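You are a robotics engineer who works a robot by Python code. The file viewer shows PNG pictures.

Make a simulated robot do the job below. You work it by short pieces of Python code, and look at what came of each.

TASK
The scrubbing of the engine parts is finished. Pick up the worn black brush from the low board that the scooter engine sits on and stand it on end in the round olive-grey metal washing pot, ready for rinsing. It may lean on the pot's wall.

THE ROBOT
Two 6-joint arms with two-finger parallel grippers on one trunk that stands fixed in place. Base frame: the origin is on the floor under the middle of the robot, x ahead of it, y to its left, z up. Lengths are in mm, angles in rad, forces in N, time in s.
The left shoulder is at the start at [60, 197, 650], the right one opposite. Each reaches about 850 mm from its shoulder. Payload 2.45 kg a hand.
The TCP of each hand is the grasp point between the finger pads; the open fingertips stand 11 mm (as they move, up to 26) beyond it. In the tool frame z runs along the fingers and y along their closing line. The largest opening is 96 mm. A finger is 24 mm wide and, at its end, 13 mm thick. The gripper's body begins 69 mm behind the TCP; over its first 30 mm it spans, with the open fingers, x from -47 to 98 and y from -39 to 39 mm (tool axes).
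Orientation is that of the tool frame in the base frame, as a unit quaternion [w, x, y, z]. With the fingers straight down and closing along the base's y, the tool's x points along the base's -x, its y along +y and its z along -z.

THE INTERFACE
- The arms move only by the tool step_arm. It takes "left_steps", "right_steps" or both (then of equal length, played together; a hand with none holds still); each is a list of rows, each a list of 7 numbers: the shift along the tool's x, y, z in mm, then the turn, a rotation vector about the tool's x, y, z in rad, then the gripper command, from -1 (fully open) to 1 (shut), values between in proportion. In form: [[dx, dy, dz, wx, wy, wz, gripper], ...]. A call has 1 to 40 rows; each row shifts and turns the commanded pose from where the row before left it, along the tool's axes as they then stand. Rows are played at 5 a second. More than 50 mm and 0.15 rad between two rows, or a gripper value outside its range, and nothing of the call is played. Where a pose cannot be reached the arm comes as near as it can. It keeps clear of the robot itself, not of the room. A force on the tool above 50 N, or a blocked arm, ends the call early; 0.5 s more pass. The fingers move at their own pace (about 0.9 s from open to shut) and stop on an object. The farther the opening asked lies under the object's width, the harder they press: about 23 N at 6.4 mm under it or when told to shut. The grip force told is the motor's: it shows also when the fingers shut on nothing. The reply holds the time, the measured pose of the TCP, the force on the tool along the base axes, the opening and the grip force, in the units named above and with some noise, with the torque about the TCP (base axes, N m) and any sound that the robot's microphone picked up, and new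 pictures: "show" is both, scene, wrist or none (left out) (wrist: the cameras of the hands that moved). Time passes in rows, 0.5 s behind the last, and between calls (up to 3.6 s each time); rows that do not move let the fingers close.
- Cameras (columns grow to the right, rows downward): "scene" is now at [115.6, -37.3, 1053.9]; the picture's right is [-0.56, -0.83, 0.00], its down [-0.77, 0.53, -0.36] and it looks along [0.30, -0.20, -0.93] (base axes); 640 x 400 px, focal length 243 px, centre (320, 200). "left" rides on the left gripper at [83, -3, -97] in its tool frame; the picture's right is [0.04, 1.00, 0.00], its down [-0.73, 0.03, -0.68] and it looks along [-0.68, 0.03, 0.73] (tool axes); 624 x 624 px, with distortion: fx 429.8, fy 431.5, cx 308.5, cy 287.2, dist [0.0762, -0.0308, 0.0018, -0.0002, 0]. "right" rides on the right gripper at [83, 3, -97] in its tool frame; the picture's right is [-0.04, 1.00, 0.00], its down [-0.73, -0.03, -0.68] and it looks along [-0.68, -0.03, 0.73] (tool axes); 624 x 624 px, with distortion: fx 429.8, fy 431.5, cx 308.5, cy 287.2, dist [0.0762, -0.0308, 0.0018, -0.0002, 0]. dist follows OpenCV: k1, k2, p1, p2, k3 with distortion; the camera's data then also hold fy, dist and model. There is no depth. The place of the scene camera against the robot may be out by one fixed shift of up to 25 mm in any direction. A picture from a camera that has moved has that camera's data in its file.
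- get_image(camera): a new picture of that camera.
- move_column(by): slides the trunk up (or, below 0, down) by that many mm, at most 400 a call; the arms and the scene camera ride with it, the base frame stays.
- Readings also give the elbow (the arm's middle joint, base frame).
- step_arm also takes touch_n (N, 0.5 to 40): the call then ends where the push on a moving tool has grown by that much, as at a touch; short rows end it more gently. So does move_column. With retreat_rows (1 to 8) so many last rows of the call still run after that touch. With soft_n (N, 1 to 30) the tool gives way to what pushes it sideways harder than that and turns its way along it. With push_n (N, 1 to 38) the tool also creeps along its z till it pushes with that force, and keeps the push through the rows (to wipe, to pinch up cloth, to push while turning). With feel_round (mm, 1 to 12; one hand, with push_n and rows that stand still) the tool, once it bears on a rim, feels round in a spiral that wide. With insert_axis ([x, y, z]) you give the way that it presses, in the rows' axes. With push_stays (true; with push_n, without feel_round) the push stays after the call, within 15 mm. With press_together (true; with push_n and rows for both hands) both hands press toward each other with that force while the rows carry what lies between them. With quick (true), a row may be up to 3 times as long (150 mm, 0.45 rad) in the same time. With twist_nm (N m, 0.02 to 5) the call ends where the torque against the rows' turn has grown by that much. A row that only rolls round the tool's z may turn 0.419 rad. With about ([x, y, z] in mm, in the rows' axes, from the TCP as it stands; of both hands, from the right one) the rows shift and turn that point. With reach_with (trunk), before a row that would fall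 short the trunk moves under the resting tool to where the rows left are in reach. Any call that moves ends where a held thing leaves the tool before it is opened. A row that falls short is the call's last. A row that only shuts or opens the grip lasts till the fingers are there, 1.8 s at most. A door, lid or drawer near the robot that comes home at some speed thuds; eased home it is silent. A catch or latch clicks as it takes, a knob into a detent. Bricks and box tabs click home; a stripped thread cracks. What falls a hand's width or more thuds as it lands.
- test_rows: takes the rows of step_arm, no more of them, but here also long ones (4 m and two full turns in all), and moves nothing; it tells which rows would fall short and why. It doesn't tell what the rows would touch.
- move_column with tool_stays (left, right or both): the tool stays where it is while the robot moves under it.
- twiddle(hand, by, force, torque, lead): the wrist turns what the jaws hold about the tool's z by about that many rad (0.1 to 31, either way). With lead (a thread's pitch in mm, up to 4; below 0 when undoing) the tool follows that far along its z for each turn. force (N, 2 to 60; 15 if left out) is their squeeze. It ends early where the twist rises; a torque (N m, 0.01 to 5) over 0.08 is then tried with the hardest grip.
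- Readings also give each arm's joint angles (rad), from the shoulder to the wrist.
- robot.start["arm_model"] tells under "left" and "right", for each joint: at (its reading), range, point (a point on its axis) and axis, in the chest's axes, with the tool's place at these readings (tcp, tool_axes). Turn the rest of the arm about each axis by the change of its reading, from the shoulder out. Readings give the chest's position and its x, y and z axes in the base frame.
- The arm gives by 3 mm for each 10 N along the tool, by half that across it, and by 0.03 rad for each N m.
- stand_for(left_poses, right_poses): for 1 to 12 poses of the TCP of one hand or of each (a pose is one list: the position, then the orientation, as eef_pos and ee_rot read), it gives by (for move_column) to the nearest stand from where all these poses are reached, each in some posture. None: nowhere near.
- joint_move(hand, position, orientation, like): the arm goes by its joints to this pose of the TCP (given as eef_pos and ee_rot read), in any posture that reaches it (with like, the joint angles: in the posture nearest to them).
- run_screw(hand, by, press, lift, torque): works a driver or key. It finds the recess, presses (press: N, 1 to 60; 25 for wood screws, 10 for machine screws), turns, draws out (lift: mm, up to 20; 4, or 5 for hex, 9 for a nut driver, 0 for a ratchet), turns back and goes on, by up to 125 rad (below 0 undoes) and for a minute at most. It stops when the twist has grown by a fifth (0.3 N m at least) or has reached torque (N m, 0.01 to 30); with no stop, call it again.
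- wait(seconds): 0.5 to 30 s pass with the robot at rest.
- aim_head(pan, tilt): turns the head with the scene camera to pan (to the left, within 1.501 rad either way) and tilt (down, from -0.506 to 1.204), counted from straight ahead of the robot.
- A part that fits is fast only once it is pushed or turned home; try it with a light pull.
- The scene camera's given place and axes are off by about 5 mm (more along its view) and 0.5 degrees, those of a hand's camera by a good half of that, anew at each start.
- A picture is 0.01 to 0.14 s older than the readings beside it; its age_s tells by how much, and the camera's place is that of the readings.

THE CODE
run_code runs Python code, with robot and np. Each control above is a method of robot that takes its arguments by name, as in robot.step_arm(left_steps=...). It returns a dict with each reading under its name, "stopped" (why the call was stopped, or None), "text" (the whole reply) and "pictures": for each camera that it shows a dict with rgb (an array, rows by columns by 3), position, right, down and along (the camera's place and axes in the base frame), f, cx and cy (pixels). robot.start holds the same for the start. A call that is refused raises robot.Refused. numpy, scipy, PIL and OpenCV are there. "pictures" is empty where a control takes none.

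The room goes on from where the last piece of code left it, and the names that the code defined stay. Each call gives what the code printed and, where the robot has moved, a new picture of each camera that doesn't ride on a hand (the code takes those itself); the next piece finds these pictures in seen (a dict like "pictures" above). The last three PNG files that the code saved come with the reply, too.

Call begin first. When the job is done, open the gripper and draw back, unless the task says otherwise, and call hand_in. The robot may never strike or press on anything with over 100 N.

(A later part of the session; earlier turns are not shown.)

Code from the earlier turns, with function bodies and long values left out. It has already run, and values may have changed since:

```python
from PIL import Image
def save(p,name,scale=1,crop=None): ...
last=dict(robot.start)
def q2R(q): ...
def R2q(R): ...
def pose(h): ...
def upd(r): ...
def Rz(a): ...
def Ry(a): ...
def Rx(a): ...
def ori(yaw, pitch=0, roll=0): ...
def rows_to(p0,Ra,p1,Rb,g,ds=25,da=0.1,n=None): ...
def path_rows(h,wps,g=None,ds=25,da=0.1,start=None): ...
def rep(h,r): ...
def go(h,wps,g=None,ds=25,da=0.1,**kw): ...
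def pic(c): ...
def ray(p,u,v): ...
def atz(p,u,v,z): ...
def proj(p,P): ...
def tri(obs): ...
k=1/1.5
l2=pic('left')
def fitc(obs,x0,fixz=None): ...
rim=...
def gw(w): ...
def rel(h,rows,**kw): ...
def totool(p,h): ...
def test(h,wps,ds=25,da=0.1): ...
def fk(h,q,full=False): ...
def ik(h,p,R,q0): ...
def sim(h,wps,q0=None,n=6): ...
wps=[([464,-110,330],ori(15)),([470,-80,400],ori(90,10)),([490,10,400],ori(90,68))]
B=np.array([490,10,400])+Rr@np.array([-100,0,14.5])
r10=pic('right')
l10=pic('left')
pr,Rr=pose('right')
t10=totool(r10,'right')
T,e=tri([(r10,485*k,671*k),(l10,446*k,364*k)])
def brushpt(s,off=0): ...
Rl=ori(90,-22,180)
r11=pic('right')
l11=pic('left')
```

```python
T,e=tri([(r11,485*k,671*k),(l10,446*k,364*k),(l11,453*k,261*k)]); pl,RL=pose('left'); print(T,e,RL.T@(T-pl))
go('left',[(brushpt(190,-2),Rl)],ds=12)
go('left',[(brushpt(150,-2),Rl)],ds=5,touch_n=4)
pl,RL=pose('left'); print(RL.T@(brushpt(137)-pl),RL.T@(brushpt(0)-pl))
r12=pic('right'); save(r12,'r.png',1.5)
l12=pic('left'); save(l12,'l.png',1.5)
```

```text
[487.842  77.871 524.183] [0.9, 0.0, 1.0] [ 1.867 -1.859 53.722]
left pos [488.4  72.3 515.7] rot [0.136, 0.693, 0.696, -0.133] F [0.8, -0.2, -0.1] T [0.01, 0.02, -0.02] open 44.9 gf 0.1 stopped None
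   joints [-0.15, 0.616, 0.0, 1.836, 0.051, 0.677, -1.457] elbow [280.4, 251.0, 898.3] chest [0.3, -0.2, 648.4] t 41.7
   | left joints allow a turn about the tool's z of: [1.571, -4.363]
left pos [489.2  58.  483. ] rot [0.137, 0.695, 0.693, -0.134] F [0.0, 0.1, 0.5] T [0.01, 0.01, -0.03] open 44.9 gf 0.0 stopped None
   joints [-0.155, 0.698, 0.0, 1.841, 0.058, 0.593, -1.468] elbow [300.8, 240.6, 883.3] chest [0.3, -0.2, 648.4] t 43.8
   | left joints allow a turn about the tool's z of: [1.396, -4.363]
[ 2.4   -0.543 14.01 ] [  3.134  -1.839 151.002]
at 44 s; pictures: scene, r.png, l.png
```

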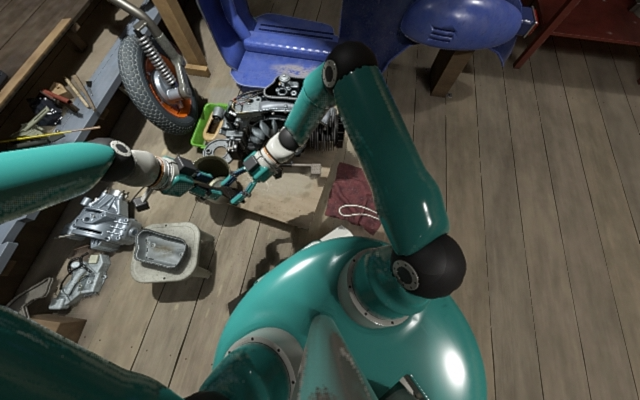

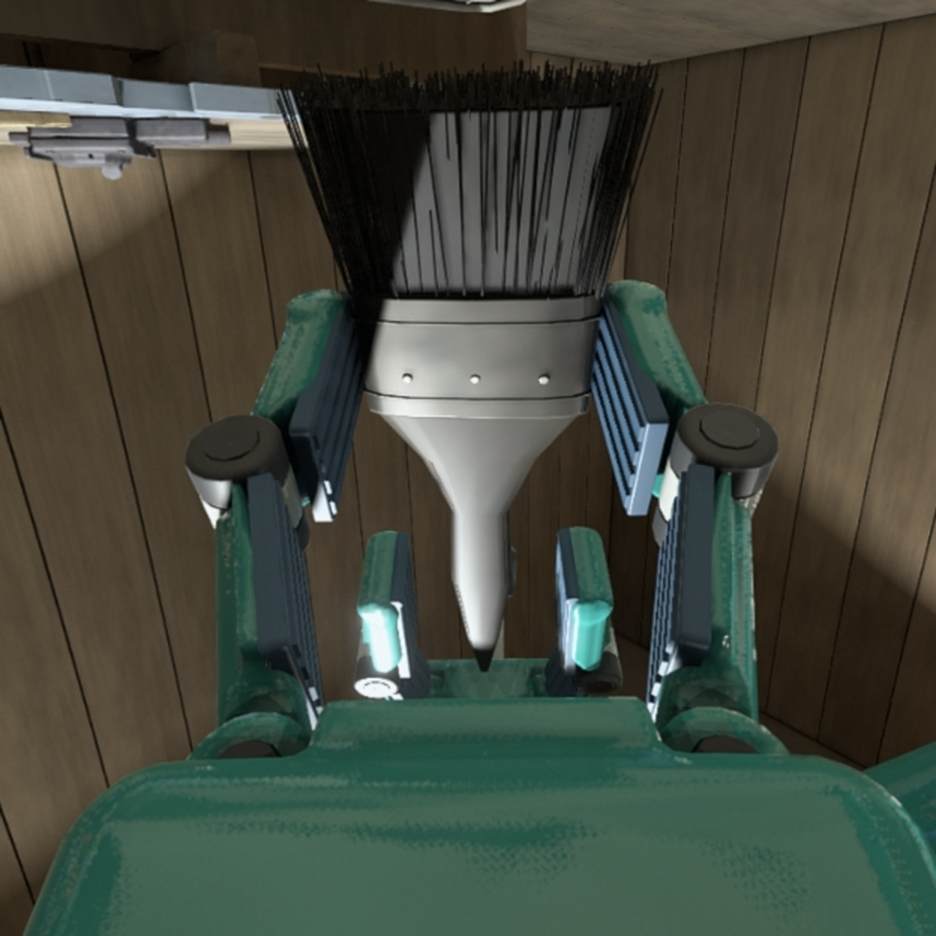

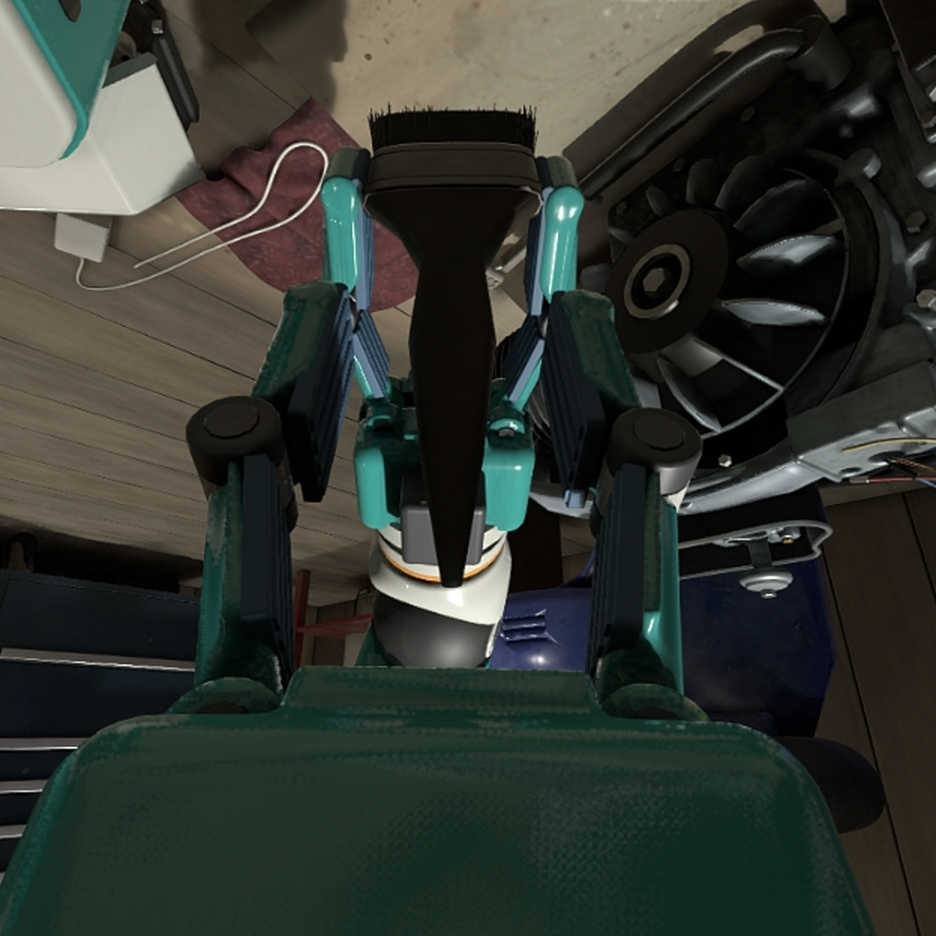

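```python
rel('left',[[0,0,4,0,0,0],[0,0,0,0,0,0]])
r_=rel('left',[[0,0,0,0,0,0,gw(w)] for w in (36,28,22,17,12,6,0,0,0)])
print(r_['right_contact_force'],r_['right_opening'])
r13=pic('right'); save(r13,'r.png',1.5)
l13=pic('left'); save(l13,'l.png',1.5)
```

```text
left pos [489.6  56.7 480.9] rot [0.137, 0.695, 0.693, -0.134] F [0.6, 0.0, -0.4] T [0.02, -0.02, 0.02] open 44.9 gf 0.0 stopped None
   joints [-0.155, 0.707, 0.0, 1.841, 0.059, 0.586, -1.47] elbow [298.3, 242.0, 880.4] chest [0.3, -0.2, 648.4] t 44.4
   | left joints allow a turn about the tool's z of: [1.396, -4.363]
left pos [489.8  56.5 480.2] rot [0.133, 0.695, 0.693, -0.136] F [-1.4, 0.1, 0.3] T [0.05, 0.03, 0.02] open 17.9 gf 22.0 stopped None
   joints [-0.154, 0.71, 0.0, 1.833, 0.061, 0.595, -1.471] elbow [302.6, 239.0, 878.4] chest [0.3, -0.2, 648.4] t 47.6
   | left joints allow a turn about the tool's z of: [1.396, -4.363]
[1.0, -0.4, 0.4] 52.7
at 48 s; pictures: scene, r.png, l.png
```

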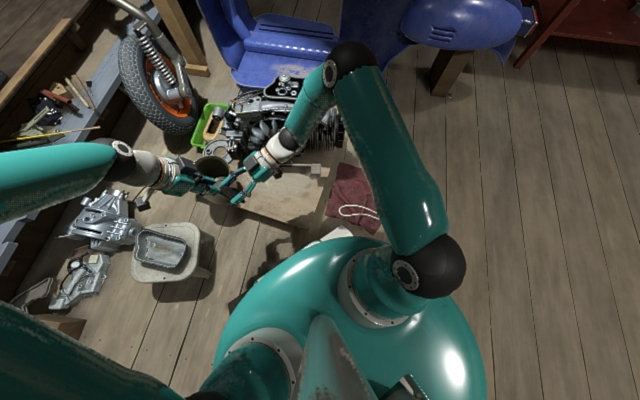

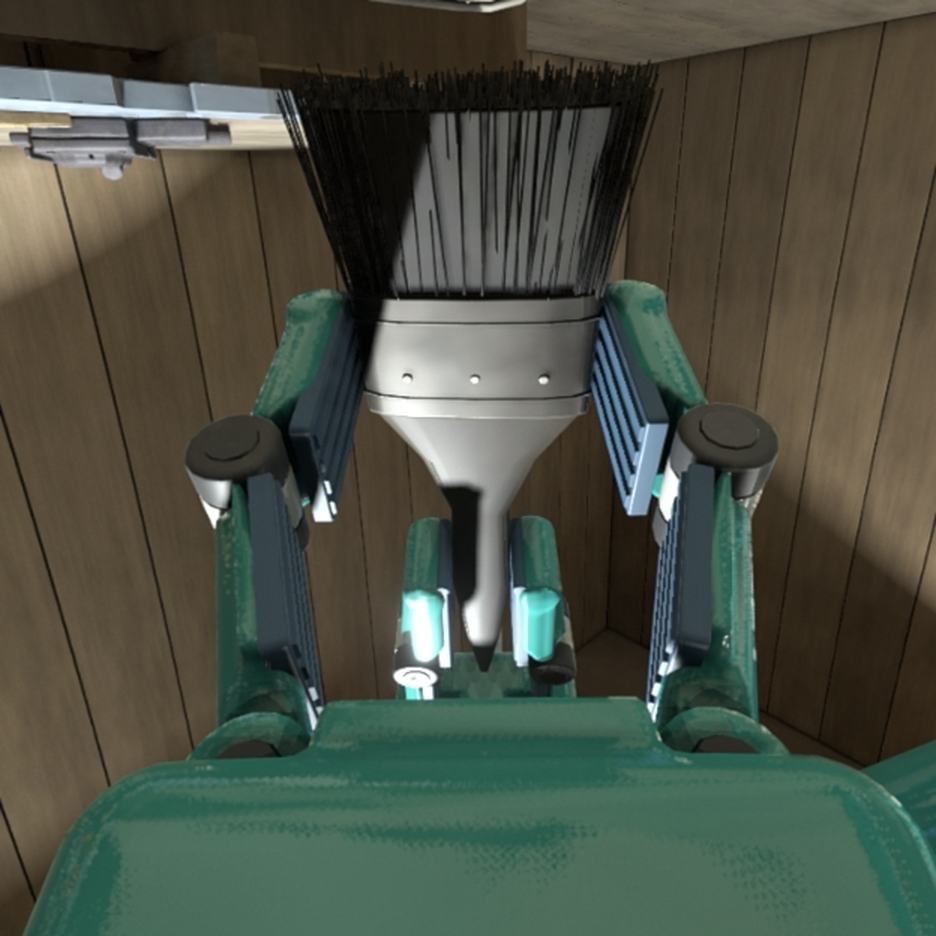

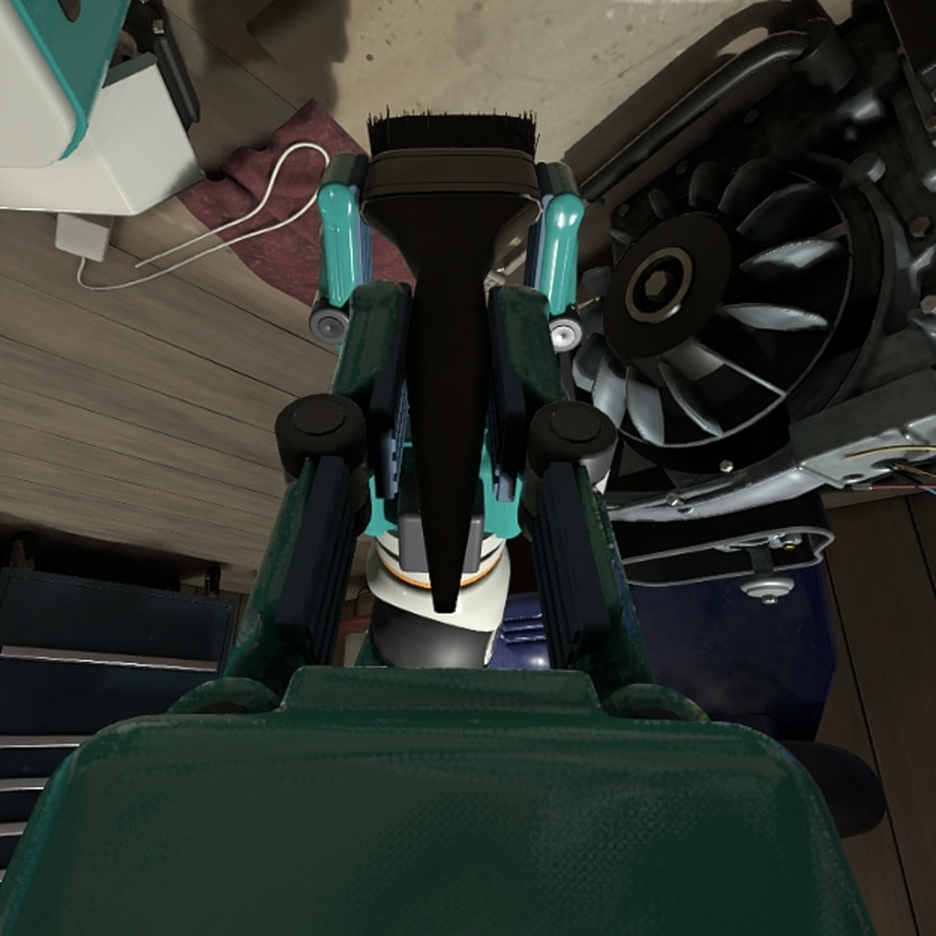

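```python
pl,RL=pose('left')
Bend=RL.T@(brushpt(0)-pl); Btip=RL.T@(brushpt(196)-pl); print(Bend,Btip)
rel('right',[[0,0,0,0,0,0,gw(w)] for w in (50,56,64,74,85,85)])
rel('right',[[0,0,-10,0,0,0]]*2+[[0,0,-20,0,0,0]]*3)
r14=pic('right'); save(r14,'r.png',1.5)
l14=pic('left'); save(l14,'l.png',1.5)
print(last['left_opening'],last['left_contact_force'])
```

```text
[  3.063  -0.991 147.865] [  2.553  -0.772 -48.135]
right pos [488.   10.1 397.8] rot [0.4, -0.584, 0.586, 0.396] F [-0.2, -0.3, -0.3] T [0.02, -0.02, -0.04] open 84.2 gf 0.0 stopped None
   joints [0.133, 1.14, 0.0, 1.724, 1.222, 0.909, -2.8] elbow [377.0, -276.8, 736.7] chest [0.3, -0.2, 648.4] t 49.4
   | right joints allow a turn about the tool's z of: [5.76, -0.175]
right pos [489.3 -65.1 428.6] rot [0.399, -0.584, 0.586, 0.395] F [-0.5, -0.1, 0.2] T [0.0, 0.02, 0.03] open 84.2 gf 0.1 stopped None
   joints [0.269, 1.014, 0.0, 1.744, 1.038, 0.993, -2.704] elbow [350.1, -321.1, 759.9] chest [0.3, -0.2, 648.4] t 50.9
   | right joints allow a turn about the tool's z of: [5.585, -0.175]
17.9 [0.0, 0.0, -0.5]
at 51 s; pictures: scene, r.png, l.png
```

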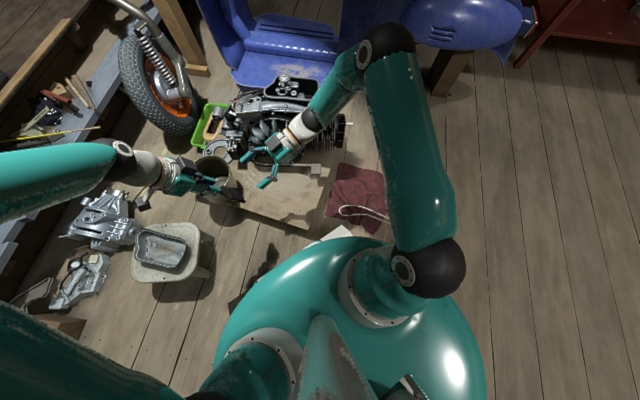

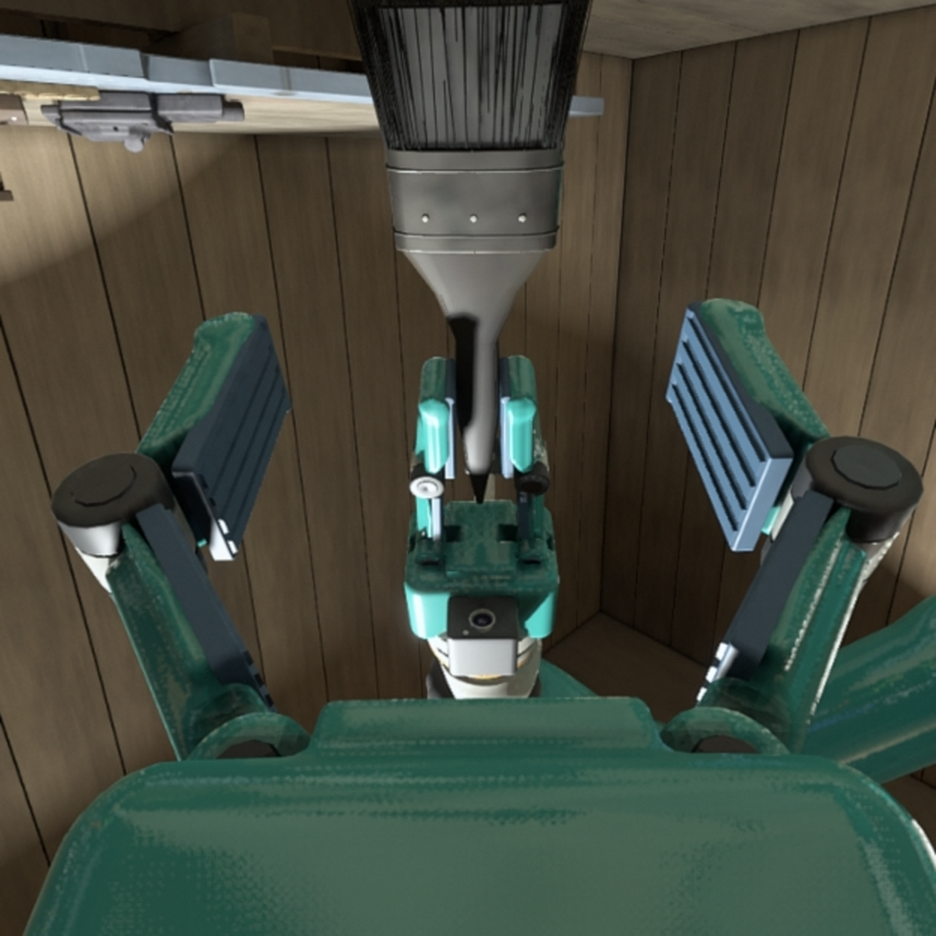

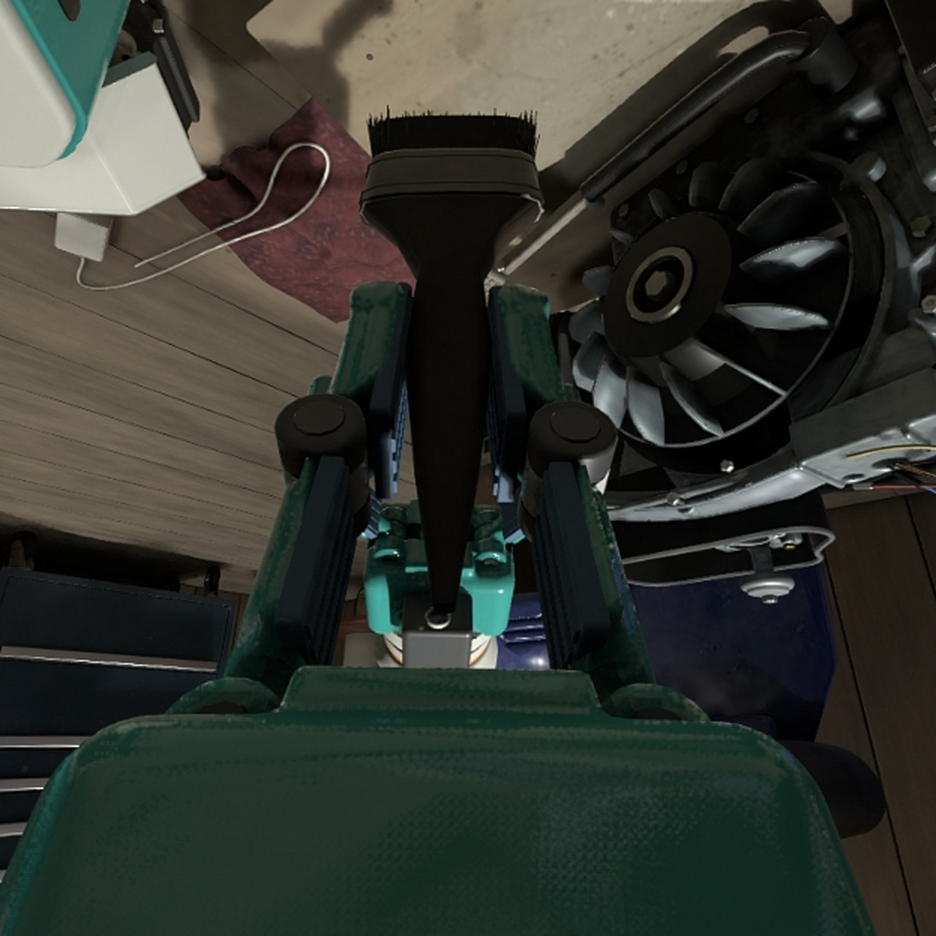

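```python
wr=[([520,-150,450],ori(80,30)),([600,-130,410],ori(68,0))]
test('right',wr); sim('right',wr)
YL=-20
wl=[([520,100,470],ori(-55,18)),([635,92,420],ori(YL,15))]
test('left',wl); sim('left',wl+[([635,92,240],ori(YL,18))])
```

```text
13 every row is in reach
[ 0.239  0.889 -0.     1.789  0.909  0.814 -2.511] 0.0 elbow [ 334. -323.  800.] wrist [ 489. -277.  562.]
[ 0.194  0.794  0.     1.802  0.681  0.666 -2.223] 0.0 elbow [ 318. -317.  829.] wrist [ 493. -272.  606.]
[ 0.137  0.734  0.     1.788  0.326  0.581 -1.819] 0.0 elbow [ 308. -307.  850.] wrist [ 501. -259.  642.]
[ 0.044  0.813 -0.     1.663 -0.008  0.594 -1.375] 0.0 elbow [ 327. -279.  838.] wrist [ 531. -218.  645.]
[-0.038  0.924  0.     1.491 -0.28   0.711 -1.013] 0.0 elbow [ 348. -247.  817.] wrist [ 564. -174.  642.]
[-0.105  1.073  0.     1.252 -0.448  0.906 -0.787] 0.0 elbow [ 369. -211.  782.] wrist [ 600. -130.  632.]
14 every row is in reach
[-0.137  0.696 -0.     1.86  -0.008  0.518 -1.237] 0.0 elbow [299. 246. 881.] wrist [485. 148. 685.]
[-0.124  0.689 -0.     1.877 -0.118  0.456 -0.96 ] 0.0 elbow [298. 250. 882.] wrist [482. 153. 683.]
[-0.116  0.689 -0.     1.883 -0.271  0.416 -0.635] 0.0 elbow [298. 252. 881.] wrist [481. 156. 681.]
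[-0.124  0.794  0.     1.74  -0.389  0.441 -0.33 ] 0.0 elbow [321. 238. 858.] wrist [512. 142. 665.]
[-0.134  0.908 -0.     1.568 -0.475  0.502 -0.059] 0.0 elbow [343. 222. 830.] wrist [545. 127. 650.]
[-0.142  1.037 -0.     1.355 -0.52   0.599  0.16 ] 0.0 elbow [363. 204. 796.] wrist [581. 112. 634.]
[-0.101  1.15   0.     1.344 -0.612  0.481  0.229] 0.0 elbow [378. 203. 759.] wrist [578. 113. 573.]
[-0.059  1.28   0.     1.29  -0.717  0.39   0.305] 0.0 elbow [390. 200. 715.] wrist [574. 114. 512.]
[-0.016  1.427  0.     1.187 -0.808  0.326  0.36 ] 0.0 elbow [396. 196. 664.] wrist [571. 115. 451.]
at 51 s; pictures: scene
```

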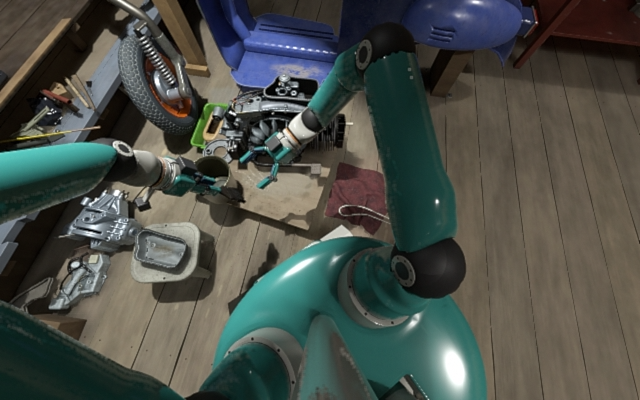

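```python
go('right',wr,g=-1)
r15=pic('right')
go('left',wl,ds=18,da=0.08)
r16=pic('right'); save(r16,'r.png',1.5)
l16=pic('left'); save(l16,'l.png',1.5)
```

```text
right pos [ 600.5 -129.9  409.9] rot [-0.001, -0.558, 0.83, -0.002] F [-0.1, -0.8, -0.6] T [-0.03, 0.0, 0.0] open 96.2 gf 0.0 stopped None
   joints [-0.11, 1.068, 0.0, 1.255, -0.452, 0.911, -0.778] elbow [367.0, -211.8, 781.7] chest [0.3, -0.2, 648.4] t 54.0
   | right joints allow a turn about the tool's z of: [3.665, -2.094]
left pos [635.2  92.9 418.9] rot [0.131, 0.171, 0.976, -0.021] F [-0.8, -0.1, -0.2] T [-0.03, 0.01, -0.01] open 17.9 gf 22.1 stopped None
   joints [-0.141, 1.028, 0.0, 1.367, -0.532, 0.592, 0.175] elbow [360.1, 206.2, 797.9] chest [0.3, -0.2, 648.4] t 57.7
   | left joints allow a turn about the tool's z of: [3.142, -2.793]
at 58 s; pictures: scene, r.png, l.png
```

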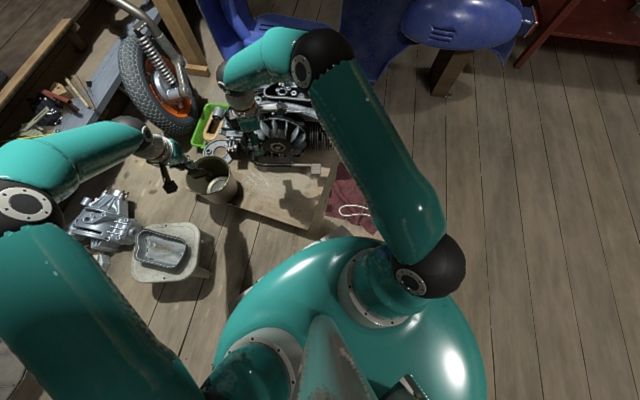

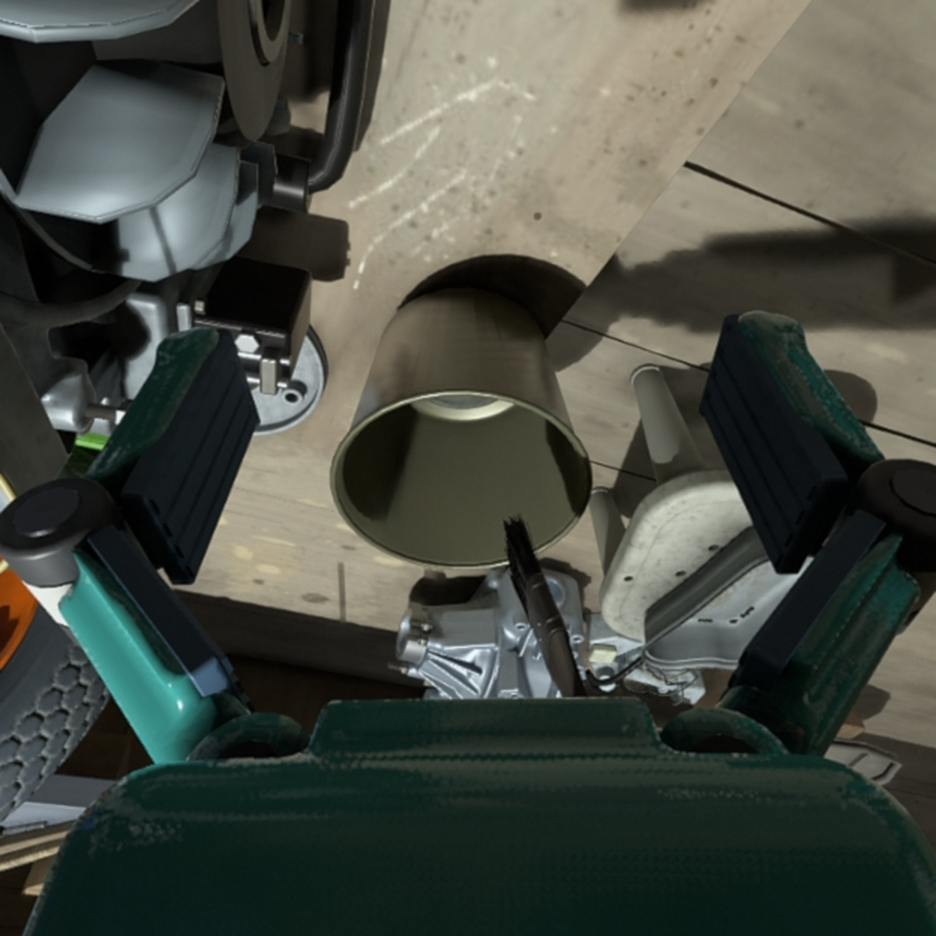

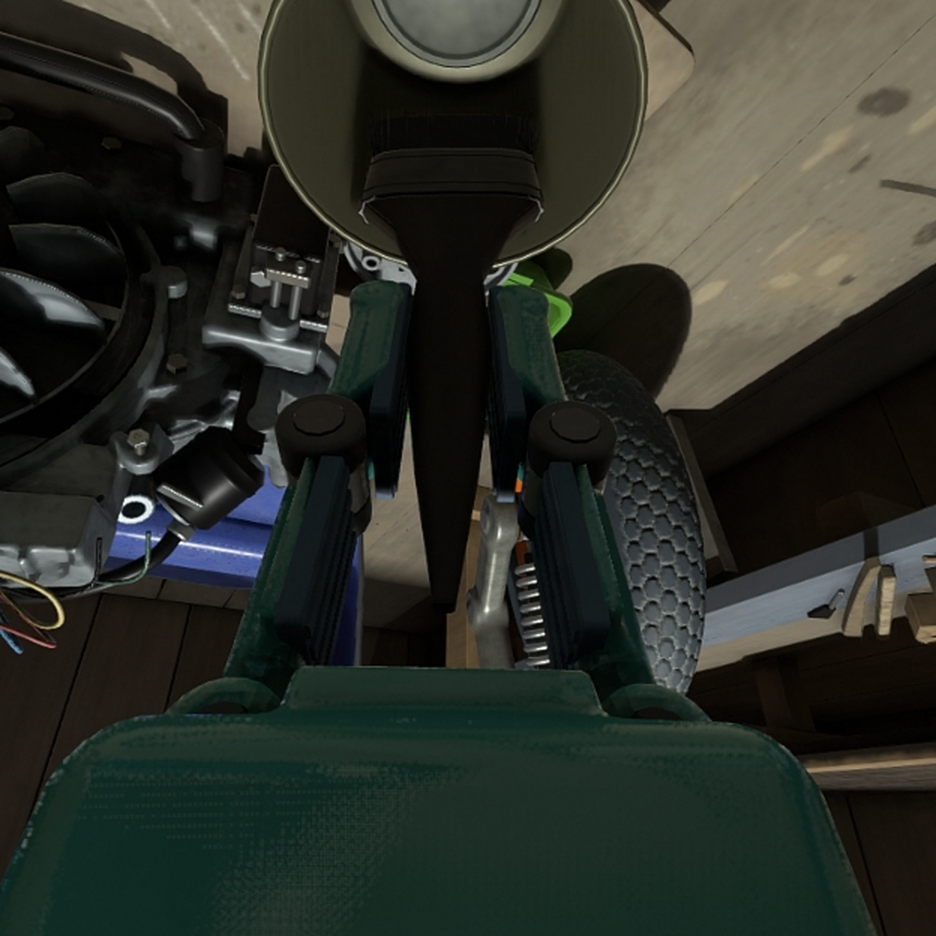

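```python
rim2=[(r16,[(333,478),(590,480),(460,392),(460,566),(372,413),(553,416),(370,542),(560,538)]),
      (l16,[(261,80),(646,80),(297,190),(604,197),(360,245),(540,250),(270,10),(636,10)])]
x,res=fitc(rim2,[692,71,79,232]); print(x,res)
x,res=fitc(rim2+rim[:1],[692,71,79,232]); print(x,res)
pl,RL=pose('left'); print(pl+RL@Bend, proj(r16,pl+RL@Bend)*1.5, proj(l16,pl+RL@Bend)*1.5)
print('disc',fitc([(l2,[(360,195),(507,197),(433,123),(435,270)]),(l16,[(455,67),(400,46),(515,44),(374,4),(540,4)]),(r16,[(465,409),(440,404),(490,404)])],[692,71,47,100]))
```

```text
[692.35   69.52   80.231 233.958] [-1.8  0.9 -0.3 -2.2  0.8  1.8 -0.9  1.7 -2.3 -0.7  0.6  0.3  2.1  2.2 -2.  -0.2  0. ]
[692.431  69.316  79.682 234.145] [-1.4  1.6  0.3 -1.7  1.2  2.5 -0.5  2.3 -1.9 -0.   0.8  0.8  2.2  2.6 -1.5  0.5 -1.6  0.8 -1.5 -1.9 -1.5 -0.8  1.4 -2.7  0. ]
[668.855  80.28  275.434] [[503.421 545.259]] [[458.311 125.385]]
disc (array([694.607,  68.843,  48.194,  98.975]), array([-0.9, -0. , -0.6, -2.9,  1.4,  2. ,  1.9, -0.1,  0.9, -0.1, -3.3,  1.8,  0. ]))
at 58 s; pictures: none, as the robot has not moved
```

```python
C=np.array([692.5,69.3]); e=np.array([np.cos(np.radians(160)),np.sin(np.radians(160))])
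RP=ori(YL,16)
def tcp_for(zb,rb=19): return np.array([*(C+e*rb),zb])-RP@Bend
print(tcp_for(99))
go('left',[(tcp_for(255),RP),(tcp_for(175),RP)],ds=12)
go('left',[(tcp_for(120),RP)],ds=5,touch_n=3)
r17=pic('right'); save(r17,'r.png',3,(180,220,460,480))
l17=pic('left'); save(l17,'l.png',1.5)
```

```text
[639.452  89.663 241.981]
left pos [639.2  90.  319.6] rot [0.136, 0.17, 0.976, -0.026] F [-0.6, 1.0, 0.1] T [0.02, 0.02, -0.04] open 17.9 gf 21.9 stopped None
   joints [-0.08, 1.241, 0.0, 1.283, -0.641, 0.447, 0.246] elbow [386.2, 196.7, 728.9] chest [0.4, -0.2, 648.4] t 60.3
   | left joints allow a turn about the tool's z of: [3.142, -2.793]
left pos [638.   88.3 263.2] rot [0.135, 0.175, 0.975, -0.027] F [0.6, -0.3, 0.5] T [0.04, 0.0, 0.01] open 17.9 gf 21.4 stopped None
   joints [-0.044, 1.381, 0.0, 1.18, -0.675, 0.407, 0.244] elbow [393.7, 194.3, 681.1] chest [0.5, -0.2, 648.4] t 63.1
   | left joints allow a turn about the tool's z of: [3.316, -2.618]
at 63 s; pictures: scene, r.png, l.png
```

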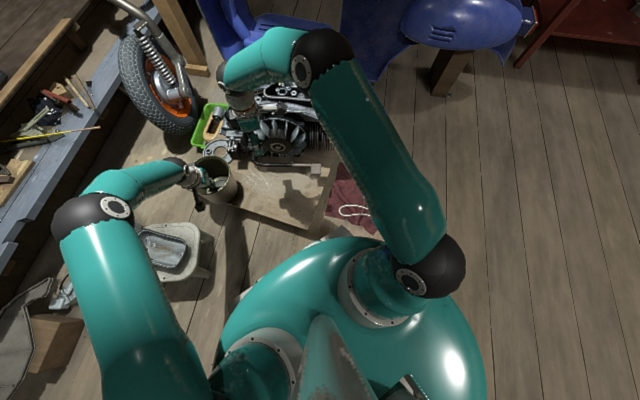

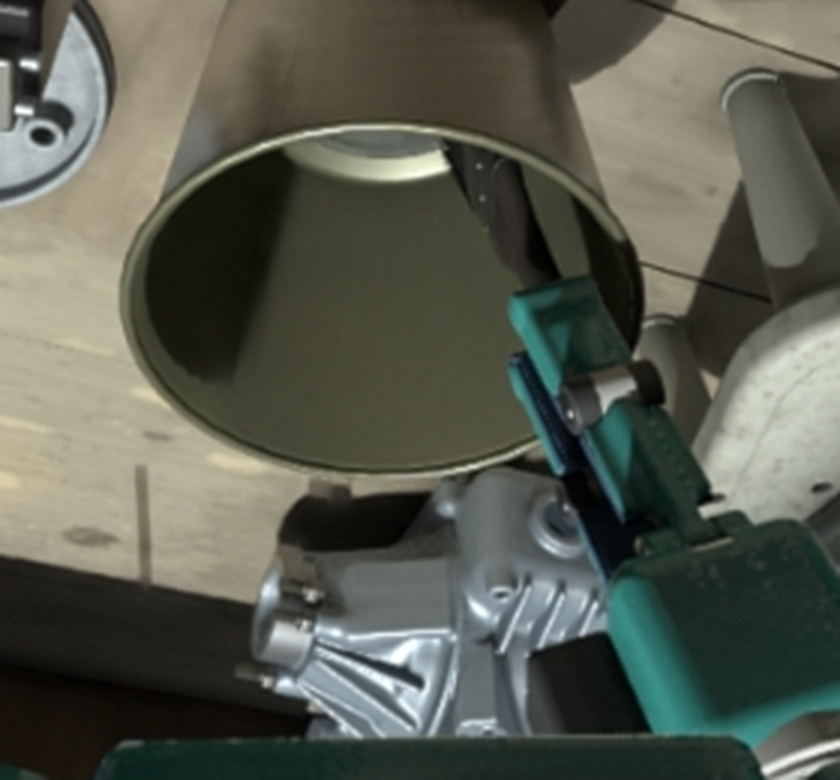

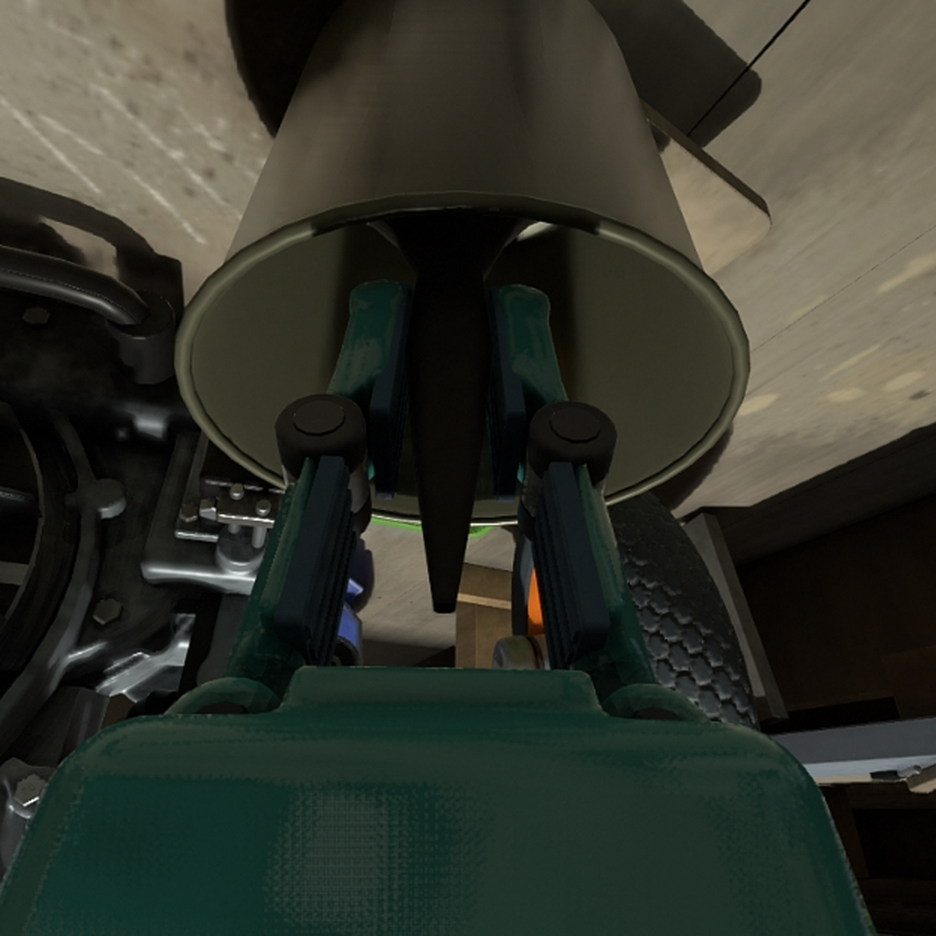

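```python
p,R=pose('left')
d=R.T@np.array([0,0,-1.0])
rel('left',[[*d,0,0,0]]*34,touch_n=2.0)
w_=upd(robot.wait(seconds=0.6)); rep('left',w_)
p,R=pose('left'); print('bottom',p+R@Bend)
r18=pic('right'); save(r18,'r.png',3,(180,220,460,480))
l18=pic('left'); save(l18,'l.png',1.5)
```

```text
left pos [637.8  89.2 234.1] rot [0.136, 0.175, 0.975, -0.026] F [-1.4, -0.7, 2.3] T [0.02, 0.0, -0.05] open 17.9 gf 22.2 stopped stopped in row 32 (left hand): the force on the tool changed by as much as was asked; the commanded pose now lies on the row's line, as far along as the tool got
   joints [-0.023, 1.463, 0.0, 1.107, -0.686, 0.393, 0.237] elbow [398.4, 190.7, 653.7] chest [0.3, -0.2, 648.4] t 70.1
   | left joints allow a turn about the tool's z of: [3.142, -2.793]
   | stopped in row 32 (left hand): the force on the tool changed by as much as was asked; the commanded pose now lies on the row's line, as far along as the tool got
left pos [637.9  89.2 234.1] rot [0.136, 0.175, 0.975, -0.026] F [-0.3, 0.2, 2.8] T [-0.01, -0.01, 0.01] open 17.9 gf 21.8 stopped None
   joints [-0.023, 1.461, 0.0, 1.107, -0.688, 0.393, 0.237] elbow [398.4, 190.7, 653.7] chest [0.3, -0.2, 648.4] t 70.7
bottom [672.645  74.765  91.066]
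at 71 s; pictures: scene, r.png, l.png
```

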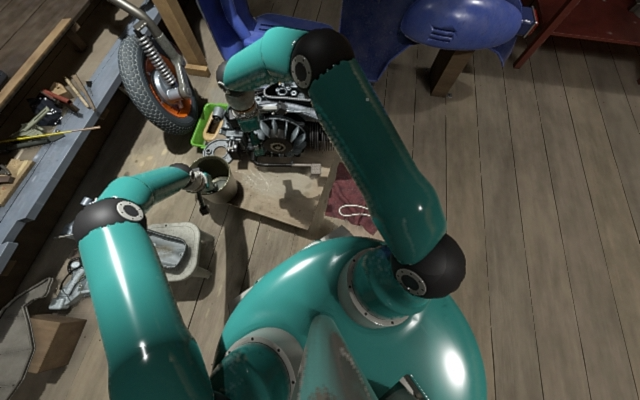

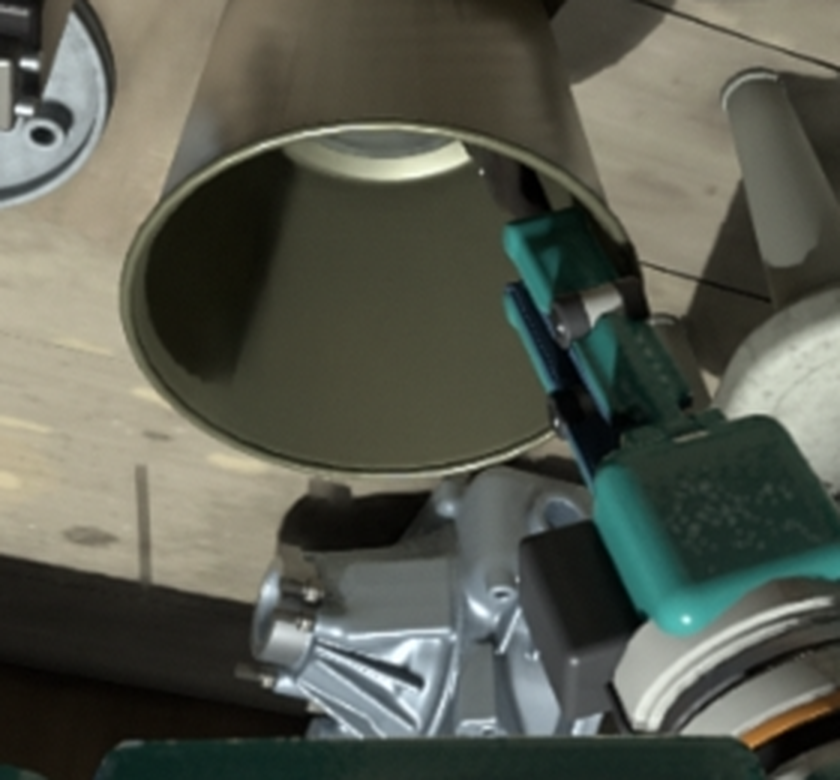

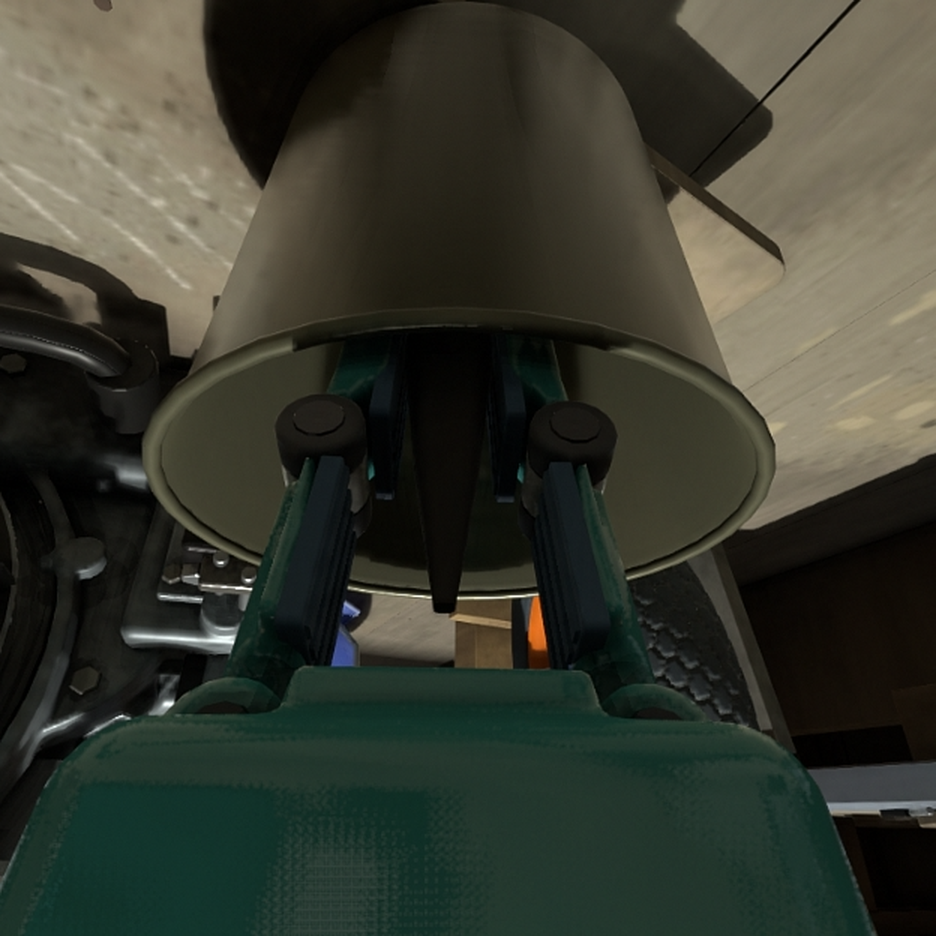

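```python
p,R=pose('left')
for n,(u,v) in dict(inner=(455,327),outer=(455,308),innerL=(340,336),innerR=(565,336),L=(160,452),R=(757,460),far=(455,592)).items():
    X=atz(l18,u*k,v*k,234); print(n,X,R.T@(X-p),np.linalg.norm(X[:2]-C))
for y in (22,26,28,30):
    for zt in (0,10,25):
        X=p+R@np.array([12,y,zt]); X2=p+R@np.array([12,-y,zt]); print(y,zt,X[2].round(),np.linalg.norm(X[:2]-C).round(1),np.linalg.norm(X2[:2]-C).round(1))
```

```text
inner [615.351  95.547 234.   ] [22.482 -1.901 -6.3  ] 81.49117085710459
outer [610.994  97.024 234.   ] [26.904 -2.034 -7.56 ] 86.0916357423374
innerL [611.819  76.165 234.   ] [ 19.193 -21.3    -5.3  ] 80.97266275903932
innerR [623.057 112.502 234.   ] [21.197 16.676 -5.993] 81.78503260753305
L [636.156  19.618 234.   ] [-21.643 -65.835   6.487] 75.1196063909224
R [677.687 144.843 234.   ] [-17.266  66.015   4.814] 76.98168315798097
far [749.974  49.956 234.   ] [-114.15     2.233   32.642] 60.642370912744816
22 0 231.0 72.9 73.2
22 10 221.0 70.3 70.6
22 25 207.0 66.4 66.7
26 0 231.0 74.2 74.5
26 10 221.0 71.6 71.9
26 25 207.0 67.8 68.1
28 0 231.0 74.9 75.2
28 10 221.0 72.4 72.7
28 25 207.0 68.6 68.9
30 0 231.0 75.7 76.0
30 10 221.0 73.2 73.5
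30 25 207.0 69.4 69.8
at 71 s; pictures: none, as the robot has not moved
```

```python
p,R=pose('left')
Bc=np.array([3,-1,141.0])
Rn=Rz(YL)@Ry(1.0)@Rz(-YL)@R
pn=p+R@Bc-Rn@Bc+np.array([0,0,0.0])
print(pn-p)
go('left',[(pn,Rn)],ds=1.0)
rel('left',[[0,0,0,0,0,0,gw(w)] for w in (10,14,17,20,23,26,26,26)])
w_=upd(robot.wait(seconds=1.0)); rep('left',w_)
r19=pic('right'); save(r19,'r.png',3,(180,220,460,480))
l19=pic('left'); save(l19,'l.png',1.5)
```

```text
[ 2.242 -0.816  0.603]
left pos [639.4  87.5 232.9] rot [0.129, 0.175, 0.976, -0.023] F [-0.8, -0.5, -0.2] T [-0.01, 0.01, -0.03] open 17.9 gf 21.5 stopped None
   joints [-0.028, 1.471, 0.0, 1.079, -0.656, 0.424, 0.209] elbow [398.0, 189.9, 648.7] chest [0.4, -0.2, 648.4] t 71.4
   | left joints allow a turn about the tool's z of: [3.142, -2.793]
left pos [639.   87.5 232.2] rot [0.128, 0.175, 0.976, -0.023] F [0.2, -0.3, 0.6] T [-0.02, -0.01, 0.02] open 25.6 gf 0.1 stopped None
   joints [-0.026, 1.473, 0.0, 1.073, -0.649, 0.428, 0.202] elbow [393.3, 188.7, 651.1] chest [0.4, -0.2, 648.4] t 73.7
   | left joints allow a turn about the tool's z of: [3.142, -2.793]
left pos [639.   87.5 232.2] rot [0.128, 0.175, 0.976, -0.023] F [-0.7, 0.2, 0.0] T [0.02, -0.05, 0.02] open 25.6 gf 0.0 stopped None
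   joints [-0.026, 1.473, 0.0, 1.073, -0.649, 0.428, 0.202] elbow [393.3, 188.7, 651.1] chest [0.4, -0.2, 648.4] t 74.7
at 75 s; pictures: scene, r.png, l.png
```

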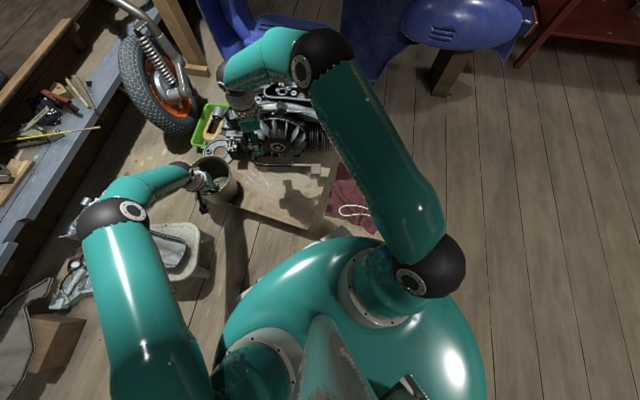

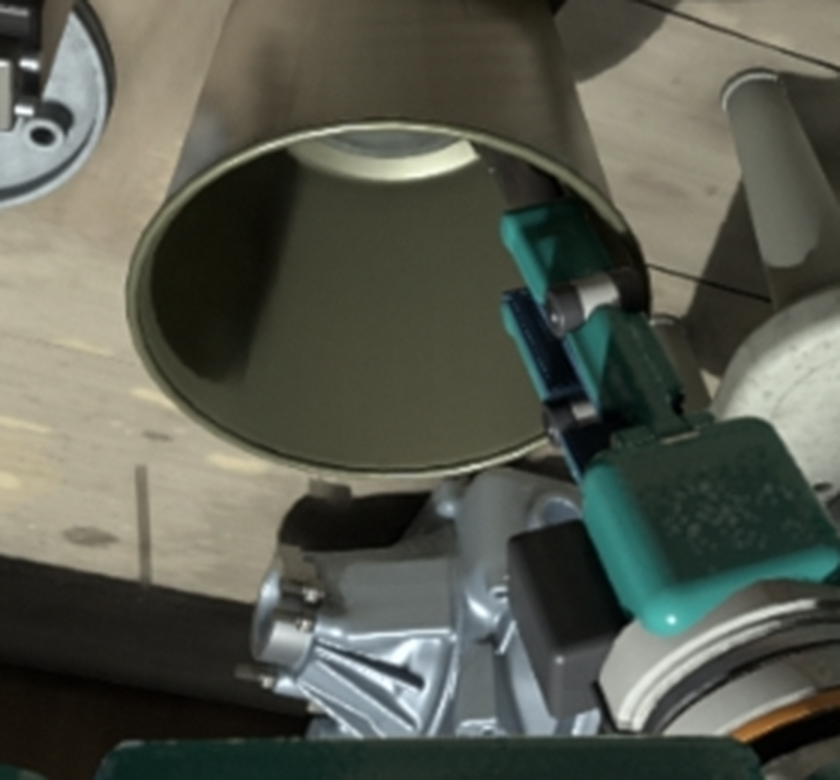

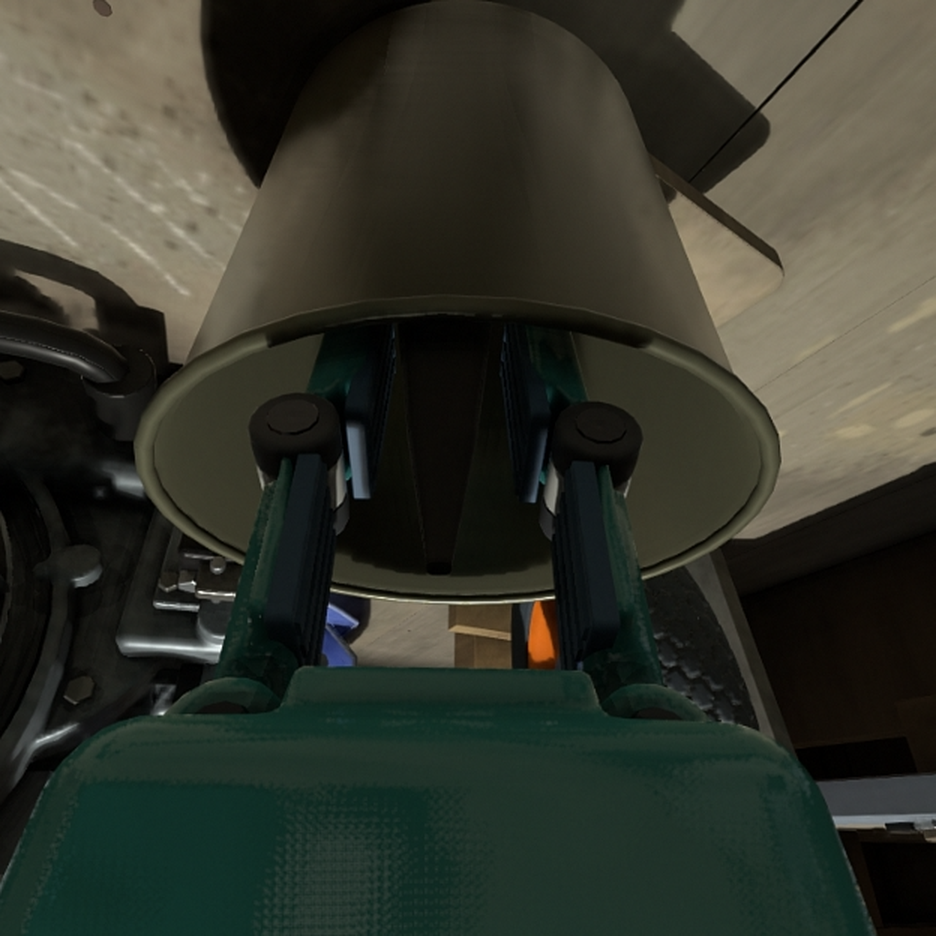

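```python
def crop(p,b,s): 
    im=Image.fromarray(p['rgb']).crop(b); return np.asarray(im.resize((im.width*s,im.height*s),Image.LANCZOS))
b=(200,160,420,400)
A=crop(r17,b,4).mean(2);B_=crop(r18,b,4).mean(2);C_=crop(r19,b,4).mean(2)
Image.fromarray(np.clip(np.dstack([A,C_,C_])*1.6,0,255).astype(np.uint8)).save('a.png')
Image.fromarray(np.clip(np.dstack([A,B_,B_])*1.6,0,255).astype(np.uint8)).save('b.png')
```

```text
at 75 s; pictures: a.png, b.png
```

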